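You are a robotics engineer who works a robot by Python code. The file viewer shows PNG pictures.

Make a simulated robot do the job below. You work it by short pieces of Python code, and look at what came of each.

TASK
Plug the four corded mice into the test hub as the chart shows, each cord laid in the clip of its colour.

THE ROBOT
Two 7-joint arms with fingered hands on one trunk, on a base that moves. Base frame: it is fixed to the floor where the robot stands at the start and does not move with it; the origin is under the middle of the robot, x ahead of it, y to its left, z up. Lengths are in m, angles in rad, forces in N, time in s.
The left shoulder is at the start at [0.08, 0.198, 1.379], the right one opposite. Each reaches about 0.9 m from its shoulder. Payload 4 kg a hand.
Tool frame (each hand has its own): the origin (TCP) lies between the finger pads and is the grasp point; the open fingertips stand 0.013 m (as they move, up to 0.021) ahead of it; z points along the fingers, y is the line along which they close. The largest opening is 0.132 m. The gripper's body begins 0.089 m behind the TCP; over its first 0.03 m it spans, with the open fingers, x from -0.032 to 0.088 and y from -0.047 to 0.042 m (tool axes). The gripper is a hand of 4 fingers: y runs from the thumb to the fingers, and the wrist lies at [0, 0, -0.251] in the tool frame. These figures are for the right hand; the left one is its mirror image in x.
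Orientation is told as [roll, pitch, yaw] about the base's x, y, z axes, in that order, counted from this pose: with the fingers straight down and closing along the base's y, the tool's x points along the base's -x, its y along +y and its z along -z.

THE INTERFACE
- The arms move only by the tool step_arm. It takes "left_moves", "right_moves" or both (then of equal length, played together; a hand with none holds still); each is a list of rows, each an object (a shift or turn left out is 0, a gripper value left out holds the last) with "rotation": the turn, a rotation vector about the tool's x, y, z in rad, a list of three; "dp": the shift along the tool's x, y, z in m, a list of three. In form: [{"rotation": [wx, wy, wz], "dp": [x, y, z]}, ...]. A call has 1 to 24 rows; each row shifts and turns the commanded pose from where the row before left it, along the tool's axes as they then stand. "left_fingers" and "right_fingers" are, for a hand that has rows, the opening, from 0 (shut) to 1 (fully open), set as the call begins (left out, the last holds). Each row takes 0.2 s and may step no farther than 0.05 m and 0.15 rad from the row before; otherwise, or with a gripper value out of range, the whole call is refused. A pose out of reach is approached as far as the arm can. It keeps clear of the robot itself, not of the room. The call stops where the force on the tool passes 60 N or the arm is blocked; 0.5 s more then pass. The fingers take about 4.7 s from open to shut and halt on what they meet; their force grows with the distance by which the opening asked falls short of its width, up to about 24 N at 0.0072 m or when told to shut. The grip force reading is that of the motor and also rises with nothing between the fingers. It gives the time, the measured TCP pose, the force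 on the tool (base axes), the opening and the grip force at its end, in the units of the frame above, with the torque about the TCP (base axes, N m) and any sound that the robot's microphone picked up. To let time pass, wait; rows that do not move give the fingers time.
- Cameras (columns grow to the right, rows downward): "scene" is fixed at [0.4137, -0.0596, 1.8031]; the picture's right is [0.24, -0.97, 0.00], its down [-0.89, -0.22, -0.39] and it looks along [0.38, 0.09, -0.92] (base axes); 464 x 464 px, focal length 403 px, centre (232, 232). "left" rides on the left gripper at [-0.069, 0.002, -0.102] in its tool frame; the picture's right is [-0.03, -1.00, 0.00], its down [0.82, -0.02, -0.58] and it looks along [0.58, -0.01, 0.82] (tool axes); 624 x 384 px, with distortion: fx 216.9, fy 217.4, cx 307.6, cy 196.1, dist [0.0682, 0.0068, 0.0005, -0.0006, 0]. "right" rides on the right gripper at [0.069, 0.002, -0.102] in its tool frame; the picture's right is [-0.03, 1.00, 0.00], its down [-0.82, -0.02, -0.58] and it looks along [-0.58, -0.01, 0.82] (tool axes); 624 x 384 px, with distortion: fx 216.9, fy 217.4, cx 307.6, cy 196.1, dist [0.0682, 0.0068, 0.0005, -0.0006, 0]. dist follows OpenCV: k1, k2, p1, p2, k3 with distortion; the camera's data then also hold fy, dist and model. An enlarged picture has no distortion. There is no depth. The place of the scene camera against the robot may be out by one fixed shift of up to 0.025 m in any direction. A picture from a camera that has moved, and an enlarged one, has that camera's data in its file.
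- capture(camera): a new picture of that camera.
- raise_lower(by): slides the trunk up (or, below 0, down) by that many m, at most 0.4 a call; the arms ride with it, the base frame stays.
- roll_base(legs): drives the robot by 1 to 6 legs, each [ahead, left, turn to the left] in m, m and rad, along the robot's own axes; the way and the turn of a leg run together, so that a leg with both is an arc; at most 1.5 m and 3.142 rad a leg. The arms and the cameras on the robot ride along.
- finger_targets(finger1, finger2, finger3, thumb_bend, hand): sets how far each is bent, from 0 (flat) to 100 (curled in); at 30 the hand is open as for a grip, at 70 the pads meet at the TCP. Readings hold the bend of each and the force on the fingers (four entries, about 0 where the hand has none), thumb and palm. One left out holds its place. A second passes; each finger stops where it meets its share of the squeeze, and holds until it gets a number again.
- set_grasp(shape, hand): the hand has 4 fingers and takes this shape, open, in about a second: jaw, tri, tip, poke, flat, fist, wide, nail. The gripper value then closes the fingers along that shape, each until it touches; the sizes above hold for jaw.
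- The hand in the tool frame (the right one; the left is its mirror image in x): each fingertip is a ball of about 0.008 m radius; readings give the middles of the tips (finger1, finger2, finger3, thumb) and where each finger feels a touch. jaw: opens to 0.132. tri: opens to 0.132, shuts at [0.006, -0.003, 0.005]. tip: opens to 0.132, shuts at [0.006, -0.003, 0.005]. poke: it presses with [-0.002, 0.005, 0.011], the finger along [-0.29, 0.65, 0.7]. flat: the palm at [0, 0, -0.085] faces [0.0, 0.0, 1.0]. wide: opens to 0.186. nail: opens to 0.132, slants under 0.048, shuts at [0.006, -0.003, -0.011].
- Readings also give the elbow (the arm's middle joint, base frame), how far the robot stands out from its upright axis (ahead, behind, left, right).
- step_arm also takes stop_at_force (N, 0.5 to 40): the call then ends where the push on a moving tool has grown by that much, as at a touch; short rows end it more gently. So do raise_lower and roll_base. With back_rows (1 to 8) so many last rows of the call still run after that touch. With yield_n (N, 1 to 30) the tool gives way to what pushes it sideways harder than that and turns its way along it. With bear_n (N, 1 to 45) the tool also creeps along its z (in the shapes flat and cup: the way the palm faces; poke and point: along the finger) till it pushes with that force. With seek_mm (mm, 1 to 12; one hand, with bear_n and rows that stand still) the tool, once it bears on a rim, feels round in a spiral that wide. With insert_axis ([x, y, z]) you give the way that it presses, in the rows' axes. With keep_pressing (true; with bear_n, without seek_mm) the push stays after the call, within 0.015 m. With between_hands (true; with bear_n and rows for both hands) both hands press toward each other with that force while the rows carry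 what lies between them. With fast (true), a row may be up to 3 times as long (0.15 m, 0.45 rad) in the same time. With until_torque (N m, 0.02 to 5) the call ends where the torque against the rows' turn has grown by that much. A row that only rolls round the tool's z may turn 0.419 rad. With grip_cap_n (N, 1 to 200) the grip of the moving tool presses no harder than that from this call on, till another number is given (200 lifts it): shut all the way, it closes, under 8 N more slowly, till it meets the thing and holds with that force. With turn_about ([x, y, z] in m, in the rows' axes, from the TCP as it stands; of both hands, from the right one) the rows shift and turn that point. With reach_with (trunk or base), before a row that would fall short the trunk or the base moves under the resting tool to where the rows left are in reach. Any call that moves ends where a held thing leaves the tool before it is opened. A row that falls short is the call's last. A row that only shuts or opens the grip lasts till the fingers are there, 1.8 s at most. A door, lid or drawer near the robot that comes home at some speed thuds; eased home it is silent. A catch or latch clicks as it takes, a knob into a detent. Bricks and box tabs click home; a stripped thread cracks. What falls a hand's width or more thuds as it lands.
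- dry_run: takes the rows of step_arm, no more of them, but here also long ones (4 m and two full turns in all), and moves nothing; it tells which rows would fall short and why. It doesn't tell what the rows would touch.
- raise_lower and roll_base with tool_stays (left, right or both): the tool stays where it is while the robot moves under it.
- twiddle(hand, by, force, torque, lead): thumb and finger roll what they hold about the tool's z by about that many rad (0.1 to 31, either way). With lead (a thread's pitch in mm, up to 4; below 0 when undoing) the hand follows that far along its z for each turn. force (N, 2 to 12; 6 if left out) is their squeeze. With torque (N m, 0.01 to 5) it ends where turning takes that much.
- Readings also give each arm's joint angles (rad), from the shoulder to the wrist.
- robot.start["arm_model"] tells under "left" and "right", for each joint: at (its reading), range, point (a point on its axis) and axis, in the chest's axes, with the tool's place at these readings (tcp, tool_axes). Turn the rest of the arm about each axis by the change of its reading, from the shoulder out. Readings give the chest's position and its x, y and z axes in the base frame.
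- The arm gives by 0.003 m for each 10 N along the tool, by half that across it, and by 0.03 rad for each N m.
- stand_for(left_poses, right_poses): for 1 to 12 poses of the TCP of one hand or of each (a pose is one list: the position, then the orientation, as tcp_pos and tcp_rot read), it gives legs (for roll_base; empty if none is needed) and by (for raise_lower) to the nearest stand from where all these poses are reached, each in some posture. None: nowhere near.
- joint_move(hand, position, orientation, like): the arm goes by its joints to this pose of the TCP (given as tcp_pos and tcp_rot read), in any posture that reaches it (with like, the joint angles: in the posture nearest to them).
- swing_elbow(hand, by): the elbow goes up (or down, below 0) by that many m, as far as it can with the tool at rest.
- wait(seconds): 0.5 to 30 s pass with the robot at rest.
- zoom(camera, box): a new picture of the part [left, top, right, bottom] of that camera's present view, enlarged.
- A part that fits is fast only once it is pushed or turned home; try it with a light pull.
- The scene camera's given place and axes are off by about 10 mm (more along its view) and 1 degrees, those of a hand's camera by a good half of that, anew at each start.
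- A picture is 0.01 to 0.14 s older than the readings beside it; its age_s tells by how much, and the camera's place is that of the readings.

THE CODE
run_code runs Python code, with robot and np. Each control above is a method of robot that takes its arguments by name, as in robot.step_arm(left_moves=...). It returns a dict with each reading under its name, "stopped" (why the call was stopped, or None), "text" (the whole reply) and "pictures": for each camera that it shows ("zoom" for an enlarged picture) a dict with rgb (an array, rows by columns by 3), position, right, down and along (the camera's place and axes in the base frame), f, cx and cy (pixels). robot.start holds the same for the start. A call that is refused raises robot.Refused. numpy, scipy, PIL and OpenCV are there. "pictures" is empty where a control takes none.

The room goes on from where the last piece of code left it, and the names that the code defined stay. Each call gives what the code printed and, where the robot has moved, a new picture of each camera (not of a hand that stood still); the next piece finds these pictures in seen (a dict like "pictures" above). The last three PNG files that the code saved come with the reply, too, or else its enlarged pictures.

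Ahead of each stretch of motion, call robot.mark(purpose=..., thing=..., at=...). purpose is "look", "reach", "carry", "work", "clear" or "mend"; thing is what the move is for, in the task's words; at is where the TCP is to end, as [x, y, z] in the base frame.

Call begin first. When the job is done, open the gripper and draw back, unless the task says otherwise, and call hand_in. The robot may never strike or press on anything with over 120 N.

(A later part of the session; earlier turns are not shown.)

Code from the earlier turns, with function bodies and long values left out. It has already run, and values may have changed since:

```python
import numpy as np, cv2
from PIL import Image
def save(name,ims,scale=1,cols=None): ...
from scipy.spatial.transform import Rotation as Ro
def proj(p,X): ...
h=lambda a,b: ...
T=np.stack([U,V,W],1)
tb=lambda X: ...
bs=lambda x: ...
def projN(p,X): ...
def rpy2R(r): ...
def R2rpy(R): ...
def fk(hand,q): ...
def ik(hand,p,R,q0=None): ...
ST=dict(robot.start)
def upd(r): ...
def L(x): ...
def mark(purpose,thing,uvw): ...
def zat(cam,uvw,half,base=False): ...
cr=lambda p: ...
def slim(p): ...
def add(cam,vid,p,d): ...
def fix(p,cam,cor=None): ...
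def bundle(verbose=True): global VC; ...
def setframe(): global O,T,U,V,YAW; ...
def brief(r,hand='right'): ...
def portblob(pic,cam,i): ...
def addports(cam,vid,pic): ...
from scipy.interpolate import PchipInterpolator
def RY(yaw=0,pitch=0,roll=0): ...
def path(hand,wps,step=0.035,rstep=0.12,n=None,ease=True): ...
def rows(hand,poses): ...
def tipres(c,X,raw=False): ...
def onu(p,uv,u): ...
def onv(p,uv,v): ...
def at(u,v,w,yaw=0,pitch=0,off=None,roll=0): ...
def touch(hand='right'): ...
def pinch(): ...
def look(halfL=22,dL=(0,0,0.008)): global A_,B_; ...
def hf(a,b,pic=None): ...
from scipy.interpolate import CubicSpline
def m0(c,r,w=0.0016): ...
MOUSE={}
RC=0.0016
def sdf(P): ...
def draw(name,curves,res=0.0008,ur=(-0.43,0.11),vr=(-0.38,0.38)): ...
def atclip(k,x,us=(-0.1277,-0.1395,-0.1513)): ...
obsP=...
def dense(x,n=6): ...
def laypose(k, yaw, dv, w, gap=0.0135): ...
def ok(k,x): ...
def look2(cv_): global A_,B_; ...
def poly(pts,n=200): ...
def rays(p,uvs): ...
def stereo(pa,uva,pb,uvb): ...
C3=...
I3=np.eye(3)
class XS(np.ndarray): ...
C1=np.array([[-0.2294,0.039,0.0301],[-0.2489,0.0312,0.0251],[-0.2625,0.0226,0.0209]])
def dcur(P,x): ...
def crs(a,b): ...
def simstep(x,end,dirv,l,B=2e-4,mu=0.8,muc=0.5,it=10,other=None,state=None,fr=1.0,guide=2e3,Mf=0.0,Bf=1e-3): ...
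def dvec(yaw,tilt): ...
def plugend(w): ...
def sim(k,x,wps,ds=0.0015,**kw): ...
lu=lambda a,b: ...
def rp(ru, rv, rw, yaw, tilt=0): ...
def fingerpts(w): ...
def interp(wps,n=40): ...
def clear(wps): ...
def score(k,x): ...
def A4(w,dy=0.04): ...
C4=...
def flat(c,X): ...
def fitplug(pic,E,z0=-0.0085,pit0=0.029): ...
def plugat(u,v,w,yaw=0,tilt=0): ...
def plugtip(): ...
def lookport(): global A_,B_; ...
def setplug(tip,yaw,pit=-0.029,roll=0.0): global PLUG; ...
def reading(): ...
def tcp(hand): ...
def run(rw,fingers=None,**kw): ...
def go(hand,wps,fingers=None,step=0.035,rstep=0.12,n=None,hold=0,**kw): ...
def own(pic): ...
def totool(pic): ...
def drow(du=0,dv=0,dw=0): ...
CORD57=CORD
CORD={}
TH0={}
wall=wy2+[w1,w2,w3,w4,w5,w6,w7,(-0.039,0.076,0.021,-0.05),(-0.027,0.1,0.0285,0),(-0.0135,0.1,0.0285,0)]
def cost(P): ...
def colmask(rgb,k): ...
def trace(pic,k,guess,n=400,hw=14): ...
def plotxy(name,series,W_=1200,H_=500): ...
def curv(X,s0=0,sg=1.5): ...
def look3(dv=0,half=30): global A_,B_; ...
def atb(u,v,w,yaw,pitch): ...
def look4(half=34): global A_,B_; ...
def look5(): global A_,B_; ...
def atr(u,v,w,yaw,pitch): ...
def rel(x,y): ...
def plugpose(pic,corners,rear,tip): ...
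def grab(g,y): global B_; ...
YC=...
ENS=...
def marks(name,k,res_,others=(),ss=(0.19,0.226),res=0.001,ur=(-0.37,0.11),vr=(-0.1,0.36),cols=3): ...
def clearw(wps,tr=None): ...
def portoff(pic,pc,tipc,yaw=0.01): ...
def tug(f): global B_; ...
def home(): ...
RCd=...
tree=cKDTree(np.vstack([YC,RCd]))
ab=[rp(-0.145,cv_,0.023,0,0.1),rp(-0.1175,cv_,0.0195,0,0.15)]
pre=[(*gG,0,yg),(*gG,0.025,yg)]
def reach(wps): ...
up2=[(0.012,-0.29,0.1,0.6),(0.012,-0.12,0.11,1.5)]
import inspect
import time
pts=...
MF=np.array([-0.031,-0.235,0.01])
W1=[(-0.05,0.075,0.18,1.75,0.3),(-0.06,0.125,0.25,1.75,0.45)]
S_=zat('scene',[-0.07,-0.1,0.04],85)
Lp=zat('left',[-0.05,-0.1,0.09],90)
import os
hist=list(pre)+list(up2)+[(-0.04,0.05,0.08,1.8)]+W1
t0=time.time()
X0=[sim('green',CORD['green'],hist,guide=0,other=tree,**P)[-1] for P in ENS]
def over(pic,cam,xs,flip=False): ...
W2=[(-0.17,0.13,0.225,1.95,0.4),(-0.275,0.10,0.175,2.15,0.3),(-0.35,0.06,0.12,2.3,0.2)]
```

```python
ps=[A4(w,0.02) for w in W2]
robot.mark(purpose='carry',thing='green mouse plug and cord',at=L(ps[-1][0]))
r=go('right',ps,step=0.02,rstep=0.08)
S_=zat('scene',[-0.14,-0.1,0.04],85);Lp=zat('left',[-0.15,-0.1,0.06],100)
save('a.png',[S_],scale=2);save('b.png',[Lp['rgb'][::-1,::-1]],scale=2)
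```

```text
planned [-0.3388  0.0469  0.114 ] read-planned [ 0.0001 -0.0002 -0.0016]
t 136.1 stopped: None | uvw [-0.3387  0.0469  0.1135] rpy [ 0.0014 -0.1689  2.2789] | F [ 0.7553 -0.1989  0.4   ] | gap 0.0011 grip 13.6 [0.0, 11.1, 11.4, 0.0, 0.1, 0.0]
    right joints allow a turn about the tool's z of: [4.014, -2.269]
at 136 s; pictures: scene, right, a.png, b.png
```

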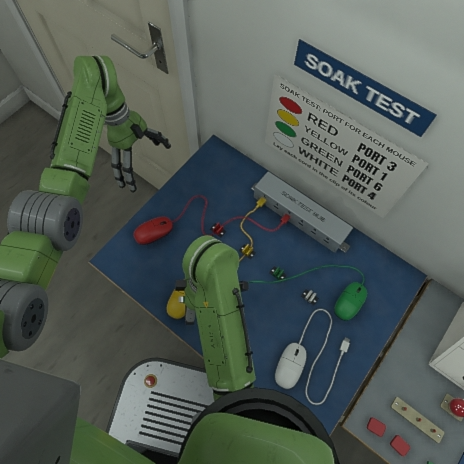

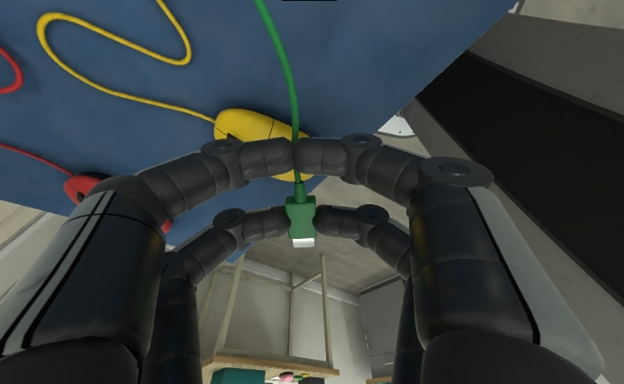

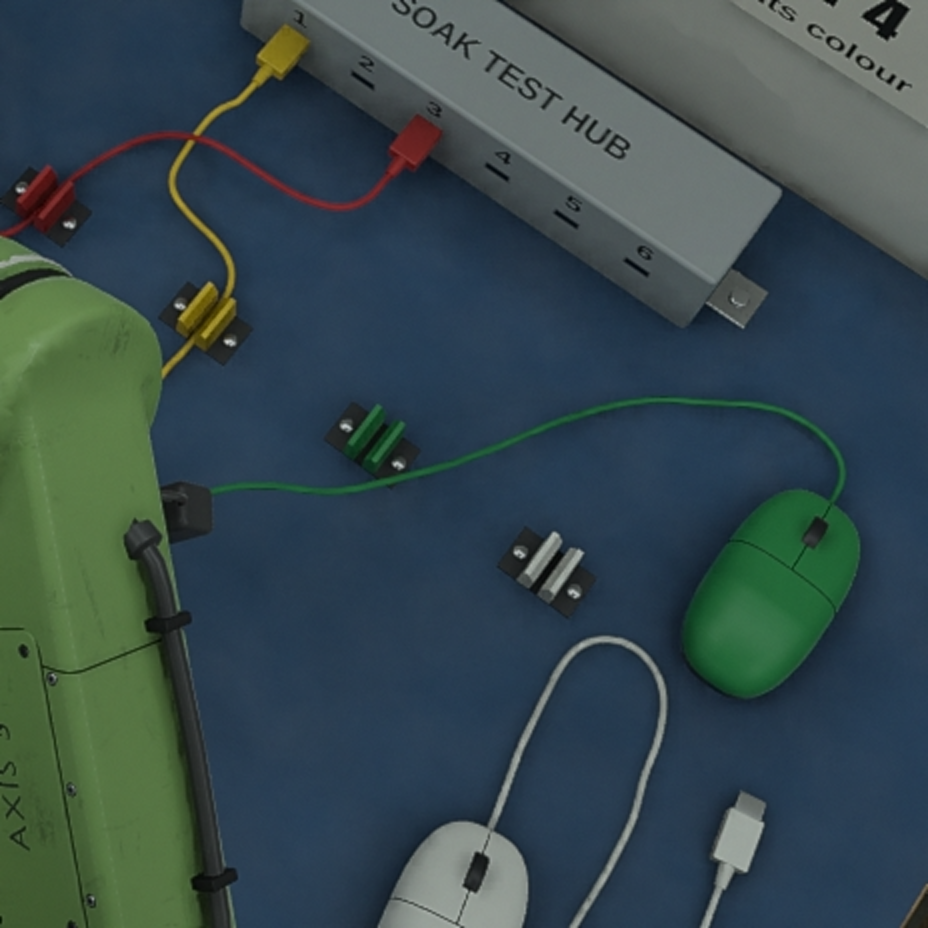

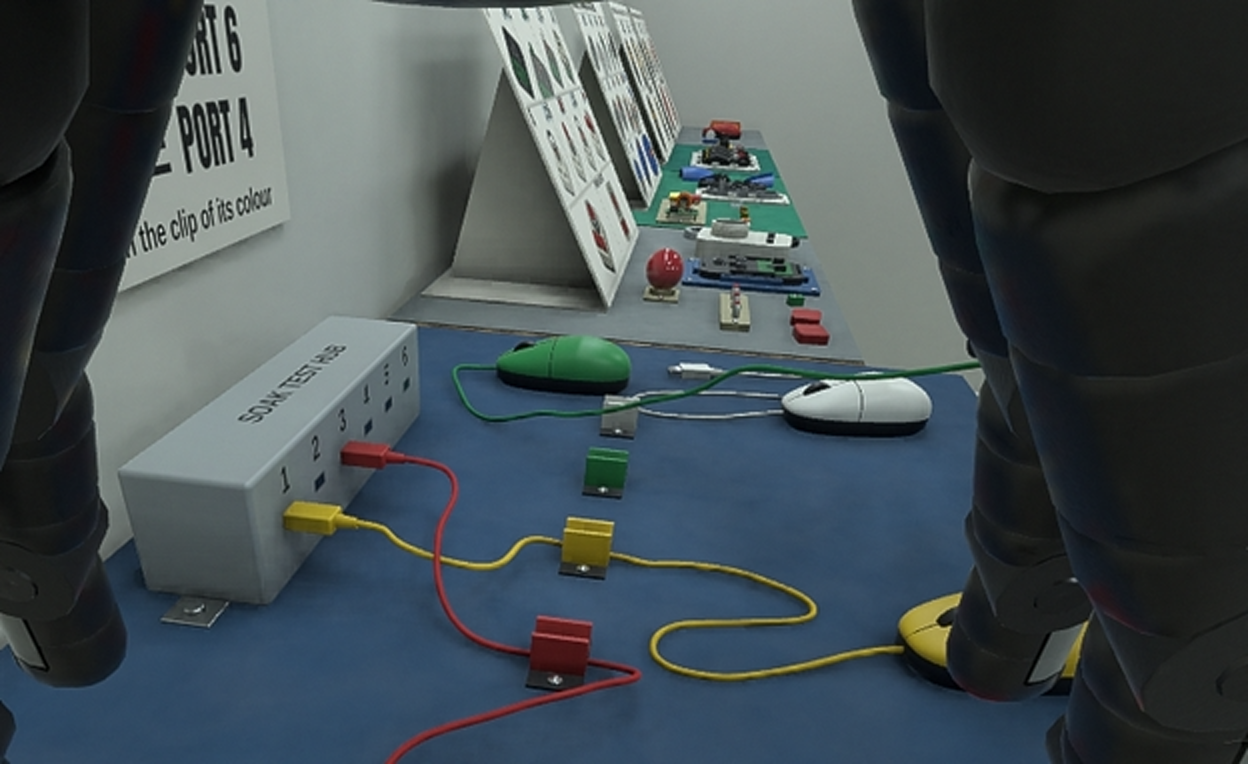

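```python
S3,L3=S_,Lp
qs=fix(S_,'scene');ql=fix(Lp,'left')
sp=[(834,498),(842,478),(839,455),(825,435),(800,417),(770,408),(730,403),(690,401),(650,400),(610,407),(570,417),(530,432),(490,449),(450,465),(410,476),(370,486),(330,491),(290,489),(250,487),(215,491)]
lp=[(497,368),(470,367),(457,368),(455,378),(463,400),(478,415),(495,419),(520,415),(545,412),(580,414),(610,410),(650,399),(690,391),(710,384),(725,374),(750,368),(790,371),(850,377),(900,375),(940,370),(975,365)]
G3=stereo(qs,[h(*p) for p in sp],ql,[hf(*p) for p in lp]);print(G3)
print(np.linalg.norm(np.diff(np.r_[G3[:,:3],[plugend(np.array(W2[-1]))[0]]],axis=0),axis=1).cumsum())
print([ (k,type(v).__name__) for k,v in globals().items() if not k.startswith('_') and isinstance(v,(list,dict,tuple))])
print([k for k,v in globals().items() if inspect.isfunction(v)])
```

```text
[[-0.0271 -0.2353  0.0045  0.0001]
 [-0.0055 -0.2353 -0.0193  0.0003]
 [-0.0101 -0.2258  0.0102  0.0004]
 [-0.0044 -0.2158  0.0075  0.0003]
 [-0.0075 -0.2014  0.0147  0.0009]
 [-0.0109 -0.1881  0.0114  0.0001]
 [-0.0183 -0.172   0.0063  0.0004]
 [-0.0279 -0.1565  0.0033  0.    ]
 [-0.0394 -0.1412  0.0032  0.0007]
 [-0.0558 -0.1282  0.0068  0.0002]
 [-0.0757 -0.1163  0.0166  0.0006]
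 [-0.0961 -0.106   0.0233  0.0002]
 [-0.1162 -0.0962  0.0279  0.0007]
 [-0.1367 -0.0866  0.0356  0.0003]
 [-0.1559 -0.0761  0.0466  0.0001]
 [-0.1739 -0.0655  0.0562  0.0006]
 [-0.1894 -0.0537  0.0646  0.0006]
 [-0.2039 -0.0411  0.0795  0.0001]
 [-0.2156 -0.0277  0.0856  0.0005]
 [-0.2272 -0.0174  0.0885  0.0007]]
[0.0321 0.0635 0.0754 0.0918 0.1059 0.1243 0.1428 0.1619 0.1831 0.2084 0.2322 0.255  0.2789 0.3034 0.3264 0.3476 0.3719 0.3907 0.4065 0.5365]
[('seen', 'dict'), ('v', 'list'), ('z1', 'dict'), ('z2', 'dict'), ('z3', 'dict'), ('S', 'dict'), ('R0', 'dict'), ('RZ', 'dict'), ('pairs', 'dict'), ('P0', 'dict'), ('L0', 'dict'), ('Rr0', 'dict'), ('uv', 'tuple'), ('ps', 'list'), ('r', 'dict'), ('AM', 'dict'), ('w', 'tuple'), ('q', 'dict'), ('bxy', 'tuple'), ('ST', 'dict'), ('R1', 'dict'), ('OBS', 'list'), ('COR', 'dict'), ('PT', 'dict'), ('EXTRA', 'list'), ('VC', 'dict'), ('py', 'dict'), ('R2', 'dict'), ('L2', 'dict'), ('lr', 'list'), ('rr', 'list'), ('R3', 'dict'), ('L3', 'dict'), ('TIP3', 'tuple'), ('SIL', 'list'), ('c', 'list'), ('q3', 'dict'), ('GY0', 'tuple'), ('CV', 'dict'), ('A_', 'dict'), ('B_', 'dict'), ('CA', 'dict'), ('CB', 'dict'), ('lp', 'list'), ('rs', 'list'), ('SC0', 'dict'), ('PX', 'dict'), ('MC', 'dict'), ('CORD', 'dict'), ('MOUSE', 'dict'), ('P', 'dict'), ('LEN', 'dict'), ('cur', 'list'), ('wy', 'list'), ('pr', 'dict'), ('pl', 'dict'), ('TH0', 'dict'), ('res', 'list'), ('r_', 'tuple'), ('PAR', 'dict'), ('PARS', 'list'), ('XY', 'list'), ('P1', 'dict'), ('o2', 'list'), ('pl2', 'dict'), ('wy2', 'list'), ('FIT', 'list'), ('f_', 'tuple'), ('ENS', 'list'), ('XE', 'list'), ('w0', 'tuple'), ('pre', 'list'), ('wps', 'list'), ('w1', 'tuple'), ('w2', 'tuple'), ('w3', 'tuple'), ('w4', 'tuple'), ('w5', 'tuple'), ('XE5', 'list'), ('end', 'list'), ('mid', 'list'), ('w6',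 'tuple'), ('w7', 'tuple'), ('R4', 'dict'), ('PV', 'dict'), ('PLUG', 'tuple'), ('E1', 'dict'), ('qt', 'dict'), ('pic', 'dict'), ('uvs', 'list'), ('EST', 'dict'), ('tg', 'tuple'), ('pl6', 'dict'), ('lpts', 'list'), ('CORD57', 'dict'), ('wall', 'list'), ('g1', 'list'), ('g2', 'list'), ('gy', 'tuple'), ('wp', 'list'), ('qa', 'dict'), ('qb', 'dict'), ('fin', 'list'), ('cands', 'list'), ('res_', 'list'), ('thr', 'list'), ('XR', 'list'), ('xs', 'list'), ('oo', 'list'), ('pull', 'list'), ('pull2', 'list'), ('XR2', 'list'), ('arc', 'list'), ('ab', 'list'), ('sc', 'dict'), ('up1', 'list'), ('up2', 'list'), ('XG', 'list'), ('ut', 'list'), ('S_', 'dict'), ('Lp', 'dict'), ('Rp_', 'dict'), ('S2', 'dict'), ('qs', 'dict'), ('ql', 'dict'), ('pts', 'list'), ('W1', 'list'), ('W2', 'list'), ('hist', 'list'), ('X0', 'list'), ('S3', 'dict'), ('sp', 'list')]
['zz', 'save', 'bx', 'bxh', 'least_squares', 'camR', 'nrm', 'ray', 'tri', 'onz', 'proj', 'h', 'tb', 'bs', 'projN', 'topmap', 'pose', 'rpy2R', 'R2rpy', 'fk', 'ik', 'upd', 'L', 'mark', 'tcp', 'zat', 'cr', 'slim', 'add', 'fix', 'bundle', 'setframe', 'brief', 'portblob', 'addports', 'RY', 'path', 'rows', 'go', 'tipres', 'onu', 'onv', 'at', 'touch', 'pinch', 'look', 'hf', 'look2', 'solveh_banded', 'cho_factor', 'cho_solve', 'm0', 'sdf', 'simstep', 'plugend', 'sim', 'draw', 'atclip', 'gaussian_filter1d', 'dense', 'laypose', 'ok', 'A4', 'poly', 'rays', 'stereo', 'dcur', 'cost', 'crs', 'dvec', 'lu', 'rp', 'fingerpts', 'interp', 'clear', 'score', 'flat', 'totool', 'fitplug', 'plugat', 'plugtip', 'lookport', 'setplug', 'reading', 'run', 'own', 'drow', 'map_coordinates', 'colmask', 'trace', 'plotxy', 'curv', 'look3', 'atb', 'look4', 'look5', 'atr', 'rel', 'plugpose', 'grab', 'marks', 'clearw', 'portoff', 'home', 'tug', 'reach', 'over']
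at 136 s; pictures: none, as the robot has not moved
```

```python
X1=[sim('green',x,[W1[-1]]+W2,guide=0,other=tree,**P)[-1] for x,P in zip(X0,ENS)]
save('a.png',[over(S3,'scene',X1)]);save('b.png',[over(L3,'left',X1,True)])
cands=[
 [(-0.35,0.0,0.06,2.0,0.1),(-0.32,-0.04,0.03,1.2,0),(-0.28,-0.045,0.025,0.4,0),(-0.22,-0.045,0.025,0,0)]+ab,
 [(-0.37,-0.02,0.06,2.3,0.1),(-0.36,-0.08,0.03,1.8,0),(-0.32,-0.06,0.025,0.6,0),(-0.24,-0.045,0.025,0,0)]+ab,
 [(-0.32,0.02,0.06,1.7,0.1),(-0.28,0.0,0.035,0.9,0),(-0.23,-0.01,0.025,0.1,0),(-0.18,-0.03,0.025,-0.2,0)]+ab,
]
res_=[]
for c in cands:
    wps=[W2[-1]]+c
    xs=[sim('green',x,wps,guide=0,other=tree,**P)[-1] for x,P in zip(X1,ENS)]
    res_.append((wps,xs));print([atclip('green',x) for x in xs],clearw(wps,tree),reach(c))
marks('c.png','green',res_,others=[('white',dense(CORD['white']),2)],ss=(0.115,0.14),ur=(-0.42,0.06),vr=(-0.3,0.12))
```

```text
[[(0.0, 20.9), (0.0, 14.4), (1.0, 8.9)], [(-0.1, 20.0), (-0.6, 9.5), (1.2, 4.9)], [(-0.3, 21.8), (-1.6, 19.6), (-2.6, 17.3)], [(-0.2, 21.8), (-1.0, 19.5), (-2.3, 17.0)]] (array([0.0007, 0.0316]), array([58, 59])) [0.0, 0.0, 0.0, 0.0, 0.0, 0.0]
[[(0.0, 20.8), (0.1, 13.8), (1.0, 8.2)], [(-0.1, 20.3), (-0.6, 11.1), (0.9, 6.2)], [(-1.1, 22.1), (-6.5, 21.0), (-10.4, 19.6)], [(0.3, 21.8), (1.5, 19.4), (2.5, 16.9)]] (array([0.0006, 0.0316]), array([58, 59])) [0.0, 0.0, 0.0, 0.0, 0.0, 0.0]
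[[(-0.1, 21.6), (-0.8, 18.5), (-1.0, 14.8)], [(-0.1, 20.3), (-0.6, 10.8), (1.0, 5.2)], [(-0.2, 21.9), (-1.0, 20.2), (-1.2, 18.0)], [(0.2, 21.7), (1.0, 18.7), (1.5, 15.7)]] (array([0.0008, 0.0316]), array([58, 59])) [0.0, 0.0, 0.0, 0.0, 0.0, 0.0]
at 136 s; pictures: a.png, b.png, c.png
```

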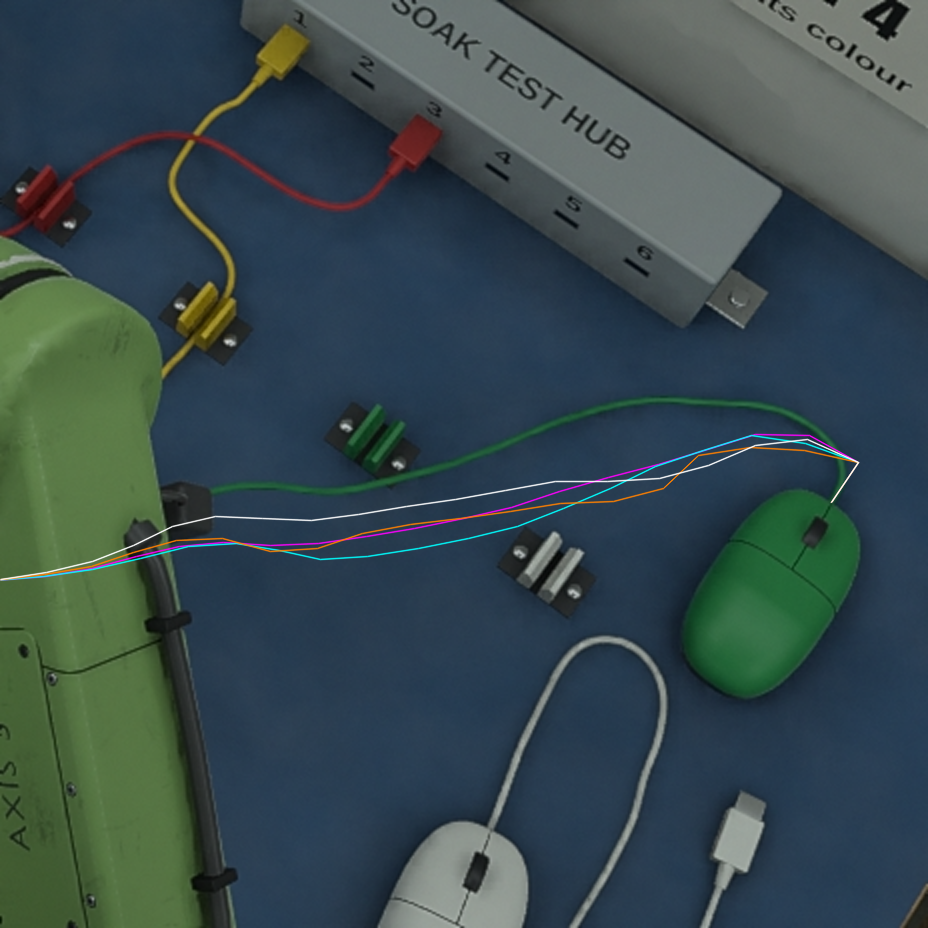

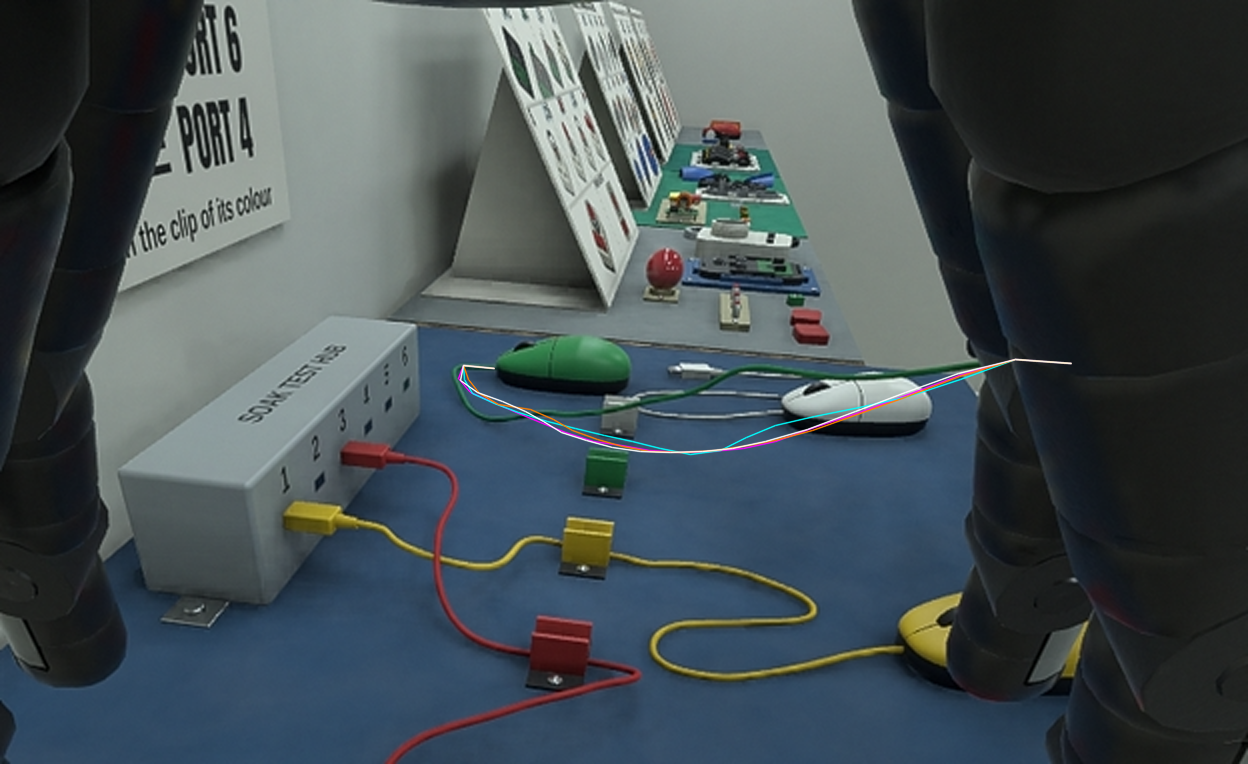

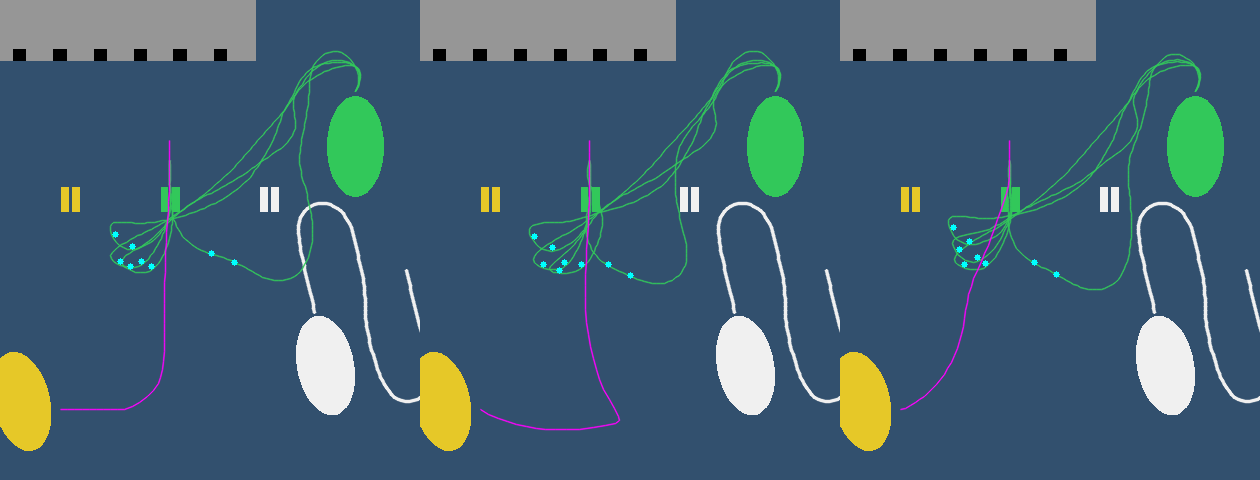

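```python
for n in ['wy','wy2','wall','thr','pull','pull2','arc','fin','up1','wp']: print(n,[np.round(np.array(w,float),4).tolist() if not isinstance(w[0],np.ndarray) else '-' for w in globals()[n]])
print(CORD['green'][[0,1,2,-2,-1]],CORD57.keys(),CORD57['green'].shape,YC.shape,RCd.shape)
```

```text
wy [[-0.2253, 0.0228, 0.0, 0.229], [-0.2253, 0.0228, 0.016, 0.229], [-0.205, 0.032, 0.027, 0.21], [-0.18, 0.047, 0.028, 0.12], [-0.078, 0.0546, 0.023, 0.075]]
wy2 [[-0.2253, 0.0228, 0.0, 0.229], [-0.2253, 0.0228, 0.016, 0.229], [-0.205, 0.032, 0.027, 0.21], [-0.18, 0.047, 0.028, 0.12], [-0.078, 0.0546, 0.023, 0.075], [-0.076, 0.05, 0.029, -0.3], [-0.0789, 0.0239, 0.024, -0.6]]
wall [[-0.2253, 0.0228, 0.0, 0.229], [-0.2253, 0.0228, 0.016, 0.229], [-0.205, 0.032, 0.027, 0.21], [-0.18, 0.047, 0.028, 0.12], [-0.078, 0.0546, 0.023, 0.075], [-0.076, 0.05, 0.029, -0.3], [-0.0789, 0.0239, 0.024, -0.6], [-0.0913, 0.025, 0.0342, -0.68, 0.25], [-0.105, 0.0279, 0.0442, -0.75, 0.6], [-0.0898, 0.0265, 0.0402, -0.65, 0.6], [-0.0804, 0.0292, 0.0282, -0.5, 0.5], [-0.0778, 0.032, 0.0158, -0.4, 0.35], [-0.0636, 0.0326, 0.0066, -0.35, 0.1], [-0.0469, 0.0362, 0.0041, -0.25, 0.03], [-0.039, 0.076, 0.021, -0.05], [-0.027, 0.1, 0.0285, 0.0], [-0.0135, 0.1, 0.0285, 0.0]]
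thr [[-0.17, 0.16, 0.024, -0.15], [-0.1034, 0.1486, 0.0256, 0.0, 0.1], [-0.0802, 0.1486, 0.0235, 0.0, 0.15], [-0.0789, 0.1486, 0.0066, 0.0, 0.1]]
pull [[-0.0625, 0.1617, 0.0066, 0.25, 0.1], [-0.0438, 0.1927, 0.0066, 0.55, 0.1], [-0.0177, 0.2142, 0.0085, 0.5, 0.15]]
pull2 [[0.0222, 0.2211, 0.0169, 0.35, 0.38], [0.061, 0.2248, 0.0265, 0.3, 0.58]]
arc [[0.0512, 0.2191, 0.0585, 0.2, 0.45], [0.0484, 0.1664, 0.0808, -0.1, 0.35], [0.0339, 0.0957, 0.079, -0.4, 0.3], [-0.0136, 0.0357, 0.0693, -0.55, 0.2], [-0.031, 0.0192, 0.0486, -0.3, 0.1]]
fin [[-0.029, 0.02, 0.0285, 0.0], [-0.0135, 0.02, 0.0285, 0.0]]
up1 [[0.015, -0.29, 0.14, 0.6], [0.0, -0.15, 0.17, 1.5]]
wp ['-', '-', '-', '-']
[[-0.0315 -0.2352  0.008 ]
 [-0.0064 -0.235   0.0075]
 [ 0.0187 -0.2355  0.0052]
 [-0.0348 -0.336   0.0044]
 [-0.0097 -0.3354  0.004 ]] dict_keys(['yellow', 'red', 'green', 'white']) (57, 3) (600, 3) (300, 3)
at 136 s; pictures: none, as the robot has not moved
```

```python
from scipy.linalg import solve as _solve
NS=25
def skew(t):
    K=np.zeros((len(t),3,3));K[:,0,1]=-t[:,2];K[:,0,2]=t[:,1];K[:,1,0]=t[:,2];K[:,1,2]=-t[:,0];K[:,2,0]=-t[:,1];K[:,2,1]=t[:,0];return K
def expm3(w):
    a=np.sqrt((w*w).sum(1))[:,None,None]+1e-12;K=skew(w)/a;return I3+np.sin(a)*K+(1-np.cos(a))*(K@K)
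def logm3(R):
    v=0.5*np.stack([R[:,2,1]-R[:,1,2],R[:,0,2]-R[:,2,0],R[:,1,0]-R[:,0,1]],1);s=np.sqrt((v*v).sum(1))+1e-12
    return v*(np.arctan2(s,(R[:,0,0]+R[:,1,1]+R[:,2,2]-1)/2)/s)[:,None]
def frm(yaw,tilt,roll=0): return Ro.from_euler('xyz',[roll,-tilt,yaw]).as_matrix()
def rod0(k,yaw_end,P):
    c=CORD57[k];s=np.r_[0,np.cumsum(np.linalg.norm(np.diff(c,axis=0),axis=1))];x=CubicSpline(s,c)(np.linspace(0,s[-1],NS+1))
    e=np.diff(x,axis=0);l=np.linalg.norm(e,axis=1)
    R=np.array([frm(MOUSE[k][1],0)]+[frm(np.arctan2(a[1],a[0]),np.arcsin(a[2]/b)) for a,b in zip(e,l)]+[frm(yaw_end,0)])
    q0=logm3(R[:-1].transpose(0,2,1)@R[1:]);lim=P['Mf']*l.mean()/P['Bf']
    return dict(R=R,x=x,l=l,q0=q0,qa=q0+np.clip((1-P['fr'])*q0*P['B']/P['Bf'],-lim,lim),lam=np.zeros(3),Ng=np.where(x[:,2]<RC+3e-4,l.mean(),0.),an=x[:,:2].copy(),vel=np.zeros((NS,3)),Nc=np.zeros(NS*3))
AJ2=np.repeat(np.arange(NS),3);AW2=np.tile([5/6,0.5,1/6],NS)[:,None];MX=np.maximum.outer(np.arange(NS),np.arange(NS));ar=np.arange(NS)
def rodstep(S,w,P,other=None,it=5):
    end=plugend(w)[0];R=S['R'].copy();R[-1]=frm(w[3],w[4],w[5] if len(w)>5 else 0);l=S['l'];lm=l.mean();x0=S['x'];lam=S['lam'].copy();Ng=S['Ng'];Nc=S['Nc'];an=S['an'];qa=S['qa']
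    kb=P['B']/lm*np.array([P['tw'],1,1])*np.ones((NS+1,1));kb[[0,-1]]*=P.get('ke',2);kf=P['Bf']/lm;lim=np.maximum(P['Mf']/kf*np.array([P['twf'],1,1]),1e-9);ke=3e3;kc=2e3
    tot=0.8*S['vel'];R[1:-1]=expm3(tot)@R[1:-1];ex=0.8*S.get('dq',0)
    def dist(Q):
        d=sdf(Q)
        return d if other is None else np.minimum(d,other.query(Q,distance_upper_bound=0.02)[0]-RC)
    smp=lambda x,j:x[AJ2[j]]*AW2[j]+x[AJ2[j]+1]*(1-AW2[j])
    nm=dist(smp(x0,np.arange(NS*3)))<0.005;nm[:2]=False;near=np.where(nm)[0];Nc=Nc*nm
    for k in range(it):
        e=R[1:-1,:,0]*l[:,None];x=np.concatenate([x0[:1],x0[0]+np.cumsum(e,0)])
        q=logm3(R[:-1].transpose(0,2,1)@R[1:]);dq=q-qa;sec=np.minimum(1,lim/(np.abs(dq)+1e-12))
        Rm=R[:-1]@expm3(q/2);M=(Rm@(kb*(q-P['fr']*S['q0'])+kf*sec*dq)[:,:,None])[:,:,0];K=(Rm*(kb+kf*sec)[:,None,:])@Rm.transpose(0,2,1)
        g=np.zeros((NS+1,3));H=np.zeros((NS+1,3,3));g[:,2]=lm
        pen=np.maximum(RC-x[:,2],0);g[:,2]-=60*pen;H[:,2,2]+=60*(x[:,2]<RC+1e-4);Ng=0.7*Ng+0.3*np.minimum(60*pen,8*lm)
        da=x[:,:2]-an;cf=P['mu']*Ng/np.maximum(np.sqrt((da*da).sum(1)),3e-4);g[:,:2]+=cf[:,None]*da;H[:,0,0]+=cf;H[:,1,1]+=cf
        dx=x-x0;g+=0.05*dx;H+=I3*0.4
        if len(near):
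            Q=smp(x,near);d=dist(Q);pen=np.maximum(RC-d,0);Nc[near]=0.8*Nc[near]+0.2*np.minimum(kc*pen,2);m=np.where((pen>0)|(Nc[near]>1e-3))[0]
            if len(m):
                j=near[m];n=dist((Q[m][:,None]+1e-5*I3).reshape(-1,3)).reshape(-1,3)-d[m][:,None];n/=np.linalg.norm(n,axis=1,keepdims=True)+1e-12
                nn=n[:,:,None]*n[:,None,:];Pt=I3-nn;dt=(Pt@smp(dx,j)[:,:,None])[:,:,0];c=P['muc']*Nc[j]/np.sqrt((dt**2).sum(1)+2e-4**2)
                f=-kc*pen[m][:,None]*n+c[:,None]*dt;Kc=(kc*np.where(pen[m]>0,1,0.3))[:,None,None]*nn+c[:,None,None]*Pt
                np.add.at(g,AJ2[j],AW2[j]*f);np.add.at(g,AJ2[j]+1,(1-AW2[j])*f);np.add.at(H,AJ2[j],AW2[j][:,:,None]*Kc);np.add.at(H,AJ2[j]+1,(1-AW2[j])[:,:,None]*Kc)
        g[-1]=lam+ke*(x[-1]-end);H[-1]=ke*I3
        G=np.cumsum(g[:0:-1],0)[::-1];HC=np.cumsum(H[:0:-1],0)[::-1];E=skew(e)
        res=M[:-1]-M[1:]+(E@G[:,:,None])[:,:,0]
        A=-(E[:,None]@HC[MX]@E[None,:]);t=R[1:-1,:,0]
        A[ar,ar]+=K[:-1]+K[1:]+(np.abs(e@lam))[:,None,None]*(I3-t[:,:,None]*t[:,None,:])+2e-4*I3;A[ar[:-1],ar[1:]]-=K[1:-1];A[ar[1:],ar[:-1]]-=K[1:-1]
        s=-_solve(A.transpose(0,2,1,3).reshape(3*NS,3*NS),res.ravel(),assume_a='pos',check_finite=False).reshape(NS,3)
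        mx=np.abs(s).max();al=min(1,0.12/mx);dl=al*ke*(x[-1]-end-(E@s[:,:,None])[:,:,0].sum(0));lam=lam+dl*min(1,1.0/(np.linalg.norm(dl)+1e-9));s*=al
        R[1:-1]=expm3(s)@R[1:-1];tot=tot+s
    x=np.concatenate([x0[:1],x0[0]+np.cumsum(R[1:-1,:,0]*l[:,None],0)]);q=logm3(R[:-1].transpose(0,2,1)@R[1:])
    da=x[:,:2]-an;an=x[:,:2]-da*np.minimum(1,3e-4/(np.linalg.norm(da,axis=1,keepdims=True)+1e-12))
    return dict(S,R=R,x=x,qa=q-np.clip(q-qa,-lim,lim),lam=lam,Ng=Ng,Nc=Nc,an=an,vel=np.clip(tot,-0.06,0.06))
def rsim(S,wps,P,other=None,ds=0.002):
    wps=np.array([(tuple(w)+(0,0))[:6] for w in wps],float);seg=np.linalg.norm(np.diff(wps,axis=0)*[1,1,1,0.04,0.04,0.04],axis=1)+1e-6;s=np.r_[0,np.cumsum(seg)];f=PchipInterpolator(s,wps);out=[]
    for i in range(len(seg)):
        for w in f(np.linspace(s[i],s[i+1],int(seg[i]/ds)+2)[1:]): S=rodstep(S,w,P,other)
        out.append(S)
    return out
camS={'b':fix(zat('scene',[-0.1,-0.12,0.02],85),'scene'),'c':fix(zat('scene',[-0.07,-0.1,0.04],85),'scene'),'d':fix(S3,'scene')}
camL={'b':fix(zat('left',[0.02,-0.24,0.04],22),'left'),'c':fix(zat('left',[-0.05,-0.1,0.09],90),'left'),'d':fix(L3,'left')}
def rr_(q,px,f):
    o,d=rays(q,[f(*p) for p in px]);return tb(o),d@T
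GOBS=[(3,rr_(camS['b'],pts,h)),(3,rr_(camL['b'],[(478,378),(518,366),(558,390),(583,440),(700,700),(760,722),(830,725),(900,695),(945,620),(948,540)],hf)),
(5,rr_(camS['c'],[(747,610),(759,575),(757,530),(742,485),(712,445),(695,400),(682,355),(650,335),(600,308),(550,277),(515,252),(270,82),(235,62)],h)),
(5,rr_(camL['c'],[(640,412),(600,412),(560,417),(502,355),(518,300),(526,240),(520,170),(497,122),(513,105),(523,50),(521,12)],hf)),
(8,rr_(camS['d'],sp,h)),(8,rr_(camL['d'],lp,hf))]
def rayerr(x,od):
    o,d=od;X=dense(x)-o;return np.sqrt((((X*X).sum(1)[:,None]-(X@d.T)**2).min(0)).mean())
ghist=hist+W2
def cost2(P):
    o=rsim(rod0('green',ghist[0][3],P),ghist,P);e=[rayerr(o[i]['x'],od) for i,od in GOBS];return np.mean(e),np.round(e,4),o
for P in [dict(B=3e-4,fr=0,Mf=0.012,Bf=2e-3,tw=1,twf=1,mu=0.6,muc=0.6),dict(B=1e-3,fr=1,Mf=0.001,Bf=2e-3,tw=1,twf=1,mu=0.6,muc=0.6),dict(B=5e-5,fr=1,Mf=0.02,Bf=8e-4,tw=1,twf=1,mu=0.6,muc=0.6),dict(B=2e-4,fr=0.7,Mf=0.003,Bf=2e-3,tw=1,twf=1,mu=0.6,muc=0.6)]:
    t0=time.time();c=cost2(P);print(c[:2],time.time()-t0,c[2][-1]['lam'],c[2][-1]['x'][-1]-plugend(np.array(W2[-1]))[0])
save('a.png',[over(S3,'scene',[c[2][-1]['x']])])
```

```text
(np.float64(0.007763274473034471), array([0.0082, 0.013 , 0.0087, 0.0042, 0.0077, 0.0048])) 0.9981112480163574 [ 0.2594 -0.08   -0.2465] [-0.  0.  0.]
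(np.float64(0.006131802894664063), array([0.0064, 0.0063, 0.0043, 0.0043, 0.0095, 0.0059])) 0.9616007804870605 [ 0.5682 -0.3017 -0.328 ] [-0.  0.  0.]
(np.float64(0.006996245324413807), array([0.0068, 0.0057, 0.0052, 0.0063, 0.0137, 0.0043])) 0.983330488204956 [ 0.3478 -0.1729 -0.2562] [-0.  0.  0.]
(np.float64(0.014650418369034947), array([0.0123, 0.0145, 0.0222, 0.0132, 0.0106, 0.015 ])) 1.0108747482299805 [ 0.2672 -0.1477 -0.2822] [-0.  0.  0.]
at 136 s; pictures: a.png
```

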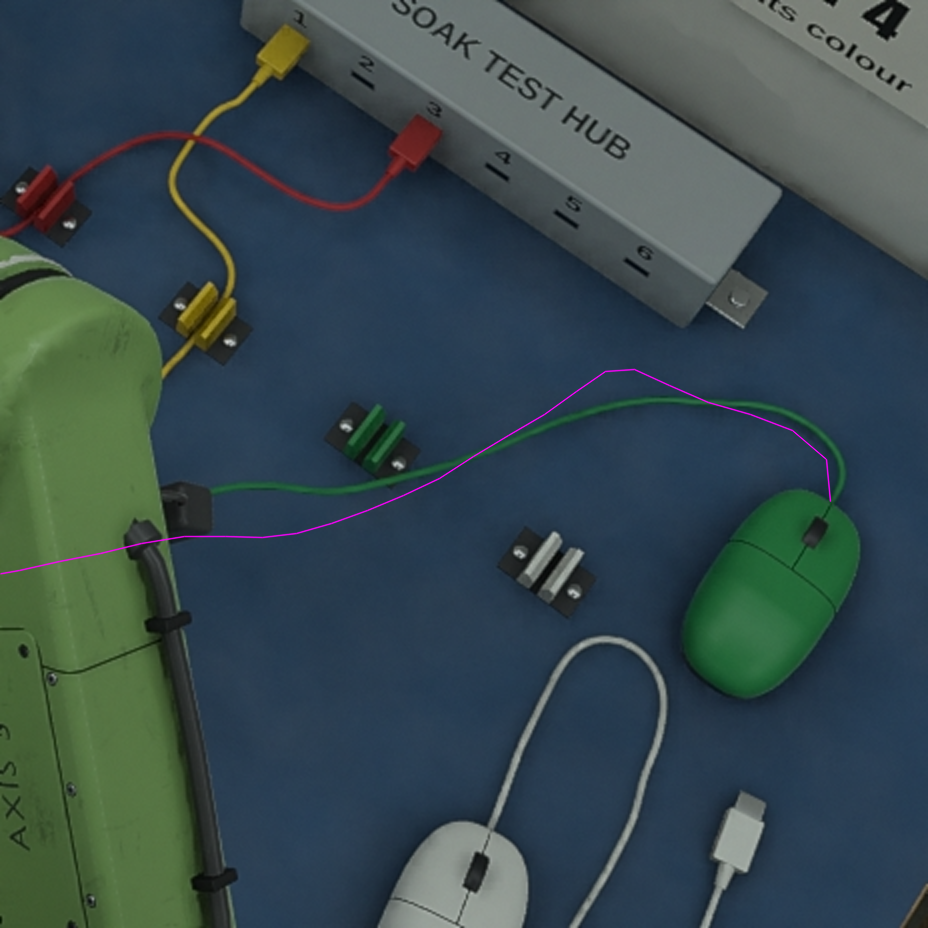

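```python
def ycost(P):
    o=rsim(rod0('yellow',wall[0][3],P),wall[:9],P);return [dcur(C1,o[2]['x']),dcur(obsP,o[3]['x']),dcur(C3[:,:3],o[5]['x']),dcur(C4[:,:3],o[7]['x'])]
def mkP(z): return dict(B=np.exp(z[0]),fr=float(np.clip(z[1],0,1)),Mf=np.exp(z[2]),Bf=np.exp(z[3]),tw=np.exp(z[4]),twf=np.exp(z[5]),mu=float(np.clip(z[6],0.2,1.2)),muc=0.6,ke=np.exp(z[7]))
def tot(z):
    P=mkP(z)
    try:
        g=cost2(P)[1];y=ycost(P);return (g.mean()+0.6*np.mean(y),g,np.round(y,4))
    except Exception as e: return (1,0,0)
rng=np.random.default_rng(1);POP=[]
t0=time.time()
while time.time()-t0<50:
    z=np.array([rng.uniform(np.log(1e-4),np.log(5e-3)),rng.choice([0,1,rng.random()]),rng.uniform(np.log(3e-4),np.log(0.05)),rng.uniform(np.log(5e-4),np.log(1e-2)),rng.uniform(-1,1),rng.uniform(-1,1),rng.uniform(0.3,1),rng.uniform(0,1.5)])
    POP.append((tot(z),z))
POP.sort(key=lambda a:a[0][0])
for c,z in POP[:8]: print(c,{k:round(float(v),4) for k,v in mkP(z).items()})
```

```text
(np.float64(0.011336783375609404), array([0.0065, 0.0153, 0.0031, 0.0056, 0.0063, 0.0093]), array([0.0056, 0.0068, 0.006 , 0.0061])) {'B': 0.0004, 'fr': 1.0, 'Mf': 0.0006, 'Bf': 0.001, 'tw': 1.1321, 'twf': 0.7989, 'mu': 0.8542, 'muc': 0.6, 'ke': 2.4786}
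(np.float64(0.013007329302959086), array([0.0033, 0.0032, 0.0069, 0.0091, 0.0083, 0.0079]), array([0.008 , 0.0247, 0.0072, 0.0038])) {'B': 0.0011, 'fr': 1.0, 'Mf': 0.0045, 'Bf': 0.002, 'tw': 0.4167, 'twf': 1.3266, 'mu': 0.8968, 'muc': 0.6, 'ke': 2.4337}
(np.float64(0.013604368057982572), array([0.0085, 0.0154, 0.0047, 0.0033, 0.0066, 0.0069]), array([0.0091, 0.0149, 0.0104, 0.0059])) {'B': 0.0005, 'fr': 1.0, 'Mf': 0.0009, 'Bf': 0.0017, 'tw': 0.9291, 'twf': 2.1577, 'mu': 0.5217, 'muc': 0.6, 'ke': 1.0327}
(np.float64(0.01462463851319948), array([0.01  , 0.0125, 0.0056, 0.004 , 0.0077, 0.0081]), array([0.0065, 0.024 , 0.0066, 0.0072])) {'B': 0.001, 'fr': 0.9177, 'Mf': 0.0039, 'Bf': 0.0006, 'tw': 0.9772, 'twf': 0.5631, 'mu': 0.3929, 'muc': 0.6, 'ke': 2.1363}
(np.float64(0.015270040343283992), array([0.0076, 0.0054, 0.0095, 0.0061, 0.0068, 0.0102]), array([0.0119, 0.0226, 0.0113, 0.0053])) {'B': 0.0003, 'fr': 0.0071, 'Mf': 0.0082, 'Bf': 0.0043, 'tw': 1.9565, 'twf': 0.6465, 'mu': 0.4507, 'muc': 0.6, 'ke': 2.6091}
(np.float64(0.015864767801972574), array([0.0102, 0.0134, 0.0047, 0.0035, 0.0056, 0.0097]), array([0.0081, 0.0267, 0.0119, 0.0068])) {'B': 0.0006, 'fr': 1.0, 'Mf': 0.0123, 'Bf': 0.0015, 'tw': 0.9019, 'twf': 0.7675, 'mu': 0.3768, 'muc': 0.6, 'ke': 1.3564}
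(np.float64(0.015979595789113753), array([0.003 , 0.0095, 0.0055, 0.0073, 0.0151, 0.023 ]), array([0.007 , 0.0119, 0.0112, 0.0061])) {'B': 0.0001, 'fr': 1.0, 'Mf': 0.007, 'Bf': 0.0006, 'tw': 1.8494, 'twf': 1.7746, 'mu': 0.9407, 'muc': 0.6, 'ke': 2.7332}
(np.float64(0.01616126032405641), array([0.011 , 0.0134, 0.0047, 0.0037, 0.0083, 0.0132]), array([0.0078, 0.0252, 0.0089, 0.0056])) {'B': 0.0021, 'fr': 1.0, 'Mf': 0.0069, 'Bf': 0.0006, 'tw': 0.5345, 'twf': 1.4182, 'mu': 0.6994, 'muc': 0.6, 'ke': 1.2685}
at 136 s; pictures: none, as the robot has not moved
```

```python
def refine(sec):
    t0=time.time()
    while time.time()-t0<sec:
        z0=POP[int(rng.random()**2*5)][1];z=z0+rng.normal(size=8)*[0.25,0.08,0.7,0.5,0.3,0.4,0.15,0.35]*rng.choice([0.5,1]);z[1]=np.clip(z[1],0,1);z[6]=np.clip(z[6],0.2,1.2)
        POP.append((tot(z),z));POP.sort(key=lambda a:a[0][0])
    for c,z in POP[:6]: print(c,{k:round(float(v),5) for k,v in mkP(z).items()})
for B in (3e-4,5e-4,8e-4):
    for tw in (0.4,0.8):
        z=np.array([np.log(B),1,np.log(1e-4),np.log(3e-4),np.log(tw),0,0.8,0.9]);POP.append((tot(z),z));print(B,tw,POP[-1][0])
POP.sort(key=lambda a:a[0][0])
refine(100)
```

```text
0.0003 0.4 (np.float64(0.018666464578977637), array([0.01  , 0.0152, 0.0288, 0.0068, 0.0034, 0.019 ]), array([0.0063, 0.0107, 0.0078, 0.0072]))
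0.0003 0.8 (np.float64(0.017400474027877654), array([0.0091, 0.0148, 0.0198, 0.0111, 0.003 , 0.0176]), array([0.0063, 0.0109, 0.008 , 0.0071]))
0.0005 0.4 (np.float64(0.016173978462629624), array([0.0089, 0.0148, 0.0279, 0.0088, 0.0035, 0.0099]), array([0.0059, 0.0082, 0.0063, 0.0055]))
0.0005 0.8 (np.float64(0.011039198556223446), array([0.0076, 0.0151, 0.0031, 0.0047, 0.0054, 0.0075]), array([0.0057, 0.0083, 0.006 , 0.0054]))
0.0008 0.4 (np.float64(0.011635108935344557), array([0.0078, 0.0147, 0.0059, 0.005 , 0.0033, 0.0028]), array([0.006 , 0.0155, 0.0071, 0.0051]))
0.0008 0.8 (np.float64(0.010254461084144389), array([0.0058, 0.0056, 0.0043, 0.0048, 0.0077, 0.0033]), array([0.0059, 0.0155, 0.0069, 0.0051]))
(np.float64(0.00891421642456467), array([0.0066, 0.0067, 0.0054, 0.0037, 0.0047, 0.0034]), array([0.0043, 0.0113, 0.0045, 0.0055])) {'B': 0.00076, 'fr': 0.90201, 'Mf': 0.00013, 'Bf': 0.00038, 'tw': 0.63117, 'twf': 1.57051, 'mu': 0.84242, 'muc': 0.6, 'ke': 4.43966}
(np.float64(0.009267176612459271), array([0.0075, 0.0136, 0.0053, 0.0026, 0.0034, 0.0031]), array([0.004 , 0.0088, 0.0041, 0.0055])) {'B': 0.00076, 'fr': 0.95378, 'Mf': 7e-05, 'Bf': 0.00059, 'tw': 0.52268, 'twf': 1.7681, 'mu': 1.06514, 'muc': 0.6, 'ke': 5.63664}
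(np.float64(0.009368545912711657), array([0.0071, 0.0062, 0.005 , 0.0041, 0.0067, 0.0041]), array([0.0038, 0.0123, 0.0036, 0.0058])) {'B': 0.00096, 'fr': 0.96947, 'Mf': 9e-05, 'Bf': 0.00028, 'tw': 0.69477, 'twf': 0.94396, 'mu': 1.09365, 'muc': 0.6, 'ke': 9.07686}
(np.float64(0.009371793428978637), array([0.0032, 0.007 , 0.0044, 0.0054, 0.0079, 0.0039]), array([0.006 , 0.0098, 0.0071, 0.0042])) {'B': 0.00065, 'fr': 1.0, 'Mf': 0.00019, 'Bf': 0.00035, 'tw': 0.89342, 'twf': 0.98285, 'mu': 0.97079, 'muc': 0.6, 'ke': 1.97882}
(np.float64(0.009406477579873139), array([0.0079, 0.0136, 0.0061, 0.0033, 0.0034, 0.0035]), array([0.0037, 0.0072, 0.0039, 0.0059])) {'B': 0.00072, 'fr': 0.93597, 'Mf': 6e-05, 'Bf': 0.00032, 'tw': 0.51431, 'twf': 0.98893, 'mu': 1.08667, 'muc': 0.6, 'ke': 6.18104}
(np.float64(0.009406620848011946), array([0.0079, 0.0142, 0.0054, 0.0036, 0.0032, 0.0035]), array([0.0042, 0.0062, 0.0043, 0.006 ])) {'B': 0.00061, 'fr': 0.95052, 'Mf': 0.00018, 'Bf': 0.00021, 'tw': 0.63086, 'twf': 1.65256, 'mu': 1.054, 'muc': 0.6, 'ke': 4.21172}
at 136 s; pictures: none, as the robot has not moved
```

```python
EN2=[dict(B=7.5e-4,fr=0.95,Mf=1e-4,Bf=3e-4,tw=0.62,twf=1,mu=0.9,muc=0.6,ke=4.5),dict(B=6e-4,fr=1,Mf=1e-4,Bf=3e-4,tw=0.6,twf=1,mu=1.05,muc=0.9,ke=4),dict(B=9.5e-4,fr=1,Mf=5e-5,Bf=3e-4,tw=0.5,twf=1,mu=1.05,muc=0.4,ke=5),dict(B=6.5e-4,fr=1,Mf=2e-4,Bf=3e-4,tw=0.85,twf=1,mu=0.95,muc=0.6,ke=2.2)]
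XG2=[]
for P in EN2:
    c=cost2(P);print(c[:2]);XG2.append(c[2][-1])
save('a.png',[over(S3,'scene',[s['x'] for s in XG2])]);save('b.png',[over(L3,'left',[s['x'] for s in XG2],True)])
COLS=[(255,0,255),(0,255,255),(255,128,0),(255,255,255),(255,0,0),(0,0,0)]
def view(states,wps=None,others=(),ur=(-0.42,0.08),vr=(-0.32,0.12),res=0.0012,ss=(0.115,0.14)):
    draw('t.png',list(others)+([('p',interp(wps)[0],1)] if wps else []),res=res,ur=ur,vr=vr);im=np.array(Image.open('t.png'));os.remove('t.png')
    sd=np.full((im.shape[0],int(0.12/res),3),30,np.uint8);cv2.rectangle(sd,(2,int((ur[1]+0.1277)/res)),(2+int(0.019/res),int((ur[1]+0.1513)/res)),(110,110,110),-1)
    for S,c in zip(states,COLS):
        x=dense(S['x'],4)
        cv2.polylines(im,[(np.c_[vr[1]-x[:,1],ur[1]-x[:,0]]/res*16).astype(np.int32)],False,c,1,cv2.LINE_AA,4)
        cv2.polylines(sd,[(np.c_[x[:,2]+2*res,ur[1]-x[:,0]]/res*16).astype(np.int32)],False,c,1,cv2.LINE_AA,4)
        for s_ in ss:
            p=x[int((0.5-s_)/0.5*(len(x)-1))];cv2.circle(im,(int((vr[1]-p[1])/res),int((ur[1]-p[0])/res)),2,c,-1)
    return np.concatenate([im,sd],1)
ims=[]
for c in cands:
    wps=[W2[-1]]+c;o=[rsim(s,wps,P,tree) for s,P in zip(XG2,EN2)]
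    for i in (1,3,5): ims.append(view([a[i] for a in o],wps))
    print([atclip('green',a[-1]['x']) for a in o])
save('c.png',ims,cols=3)
```

```text
(np.float64(0.006079918784252295), array([0.0075, 0.0135, 0.0047, 0.003 , 0.0045, 0.0033]))
(np.float64(0.01012508202563265), array([0.0074, 0.0146, 0.0191, 0.0114, 0.0038, 0.0045]))
(np.float64(0.00470668635223507), array([0.006 , 0.0059, 0.0055, 0.0031, 0.0036, 0.0042]))
(np.float64(0.005657081297605696), array([0.0045, 0.0094, 0.0041, 0.0051, 0.0071, 0.0038]))
[[(-4.0, 21.1), (-8.1, 20.4), (-13.7, 21.1)], [(-4.2, 21.1), (-8.1, 20.4), (-13.3, 21.1)], [(-4.3, 21.0), (-8.8, 20.4), (-15.0, 21.3)], [(-6.5, 20.9), (-11.9, 20.4), (-18.8, 21.8)]]
[[(-4.0, 21.1), (-8.1, 20.4), (-13.8, 21.1)], [(-3.9, 21.1), (-7.6, 20.4), (-12.4, 21.1)], [(-4.3, 21.0), (-8.7, 20.4), (-15.0, 21.3)], [(-6.5, 21.0), (-11.9, 20.5), (-18.7, 21.9)]]
[[(-4.0, 21.1), (-8.0, 20.4), (-13.6, 21.2)], [(-4.1, 21.1), (-8.1, 20.4), (-13.3, 21.1)], [(-4.2, 21.0), (-8.6, 20.4), (-14.7, 21.3)], [(0.1, 25.5), (0.4, 28.1), (2.4, 31.9)]]
at 136 s; pictures: a.png, b.png, c.png
```

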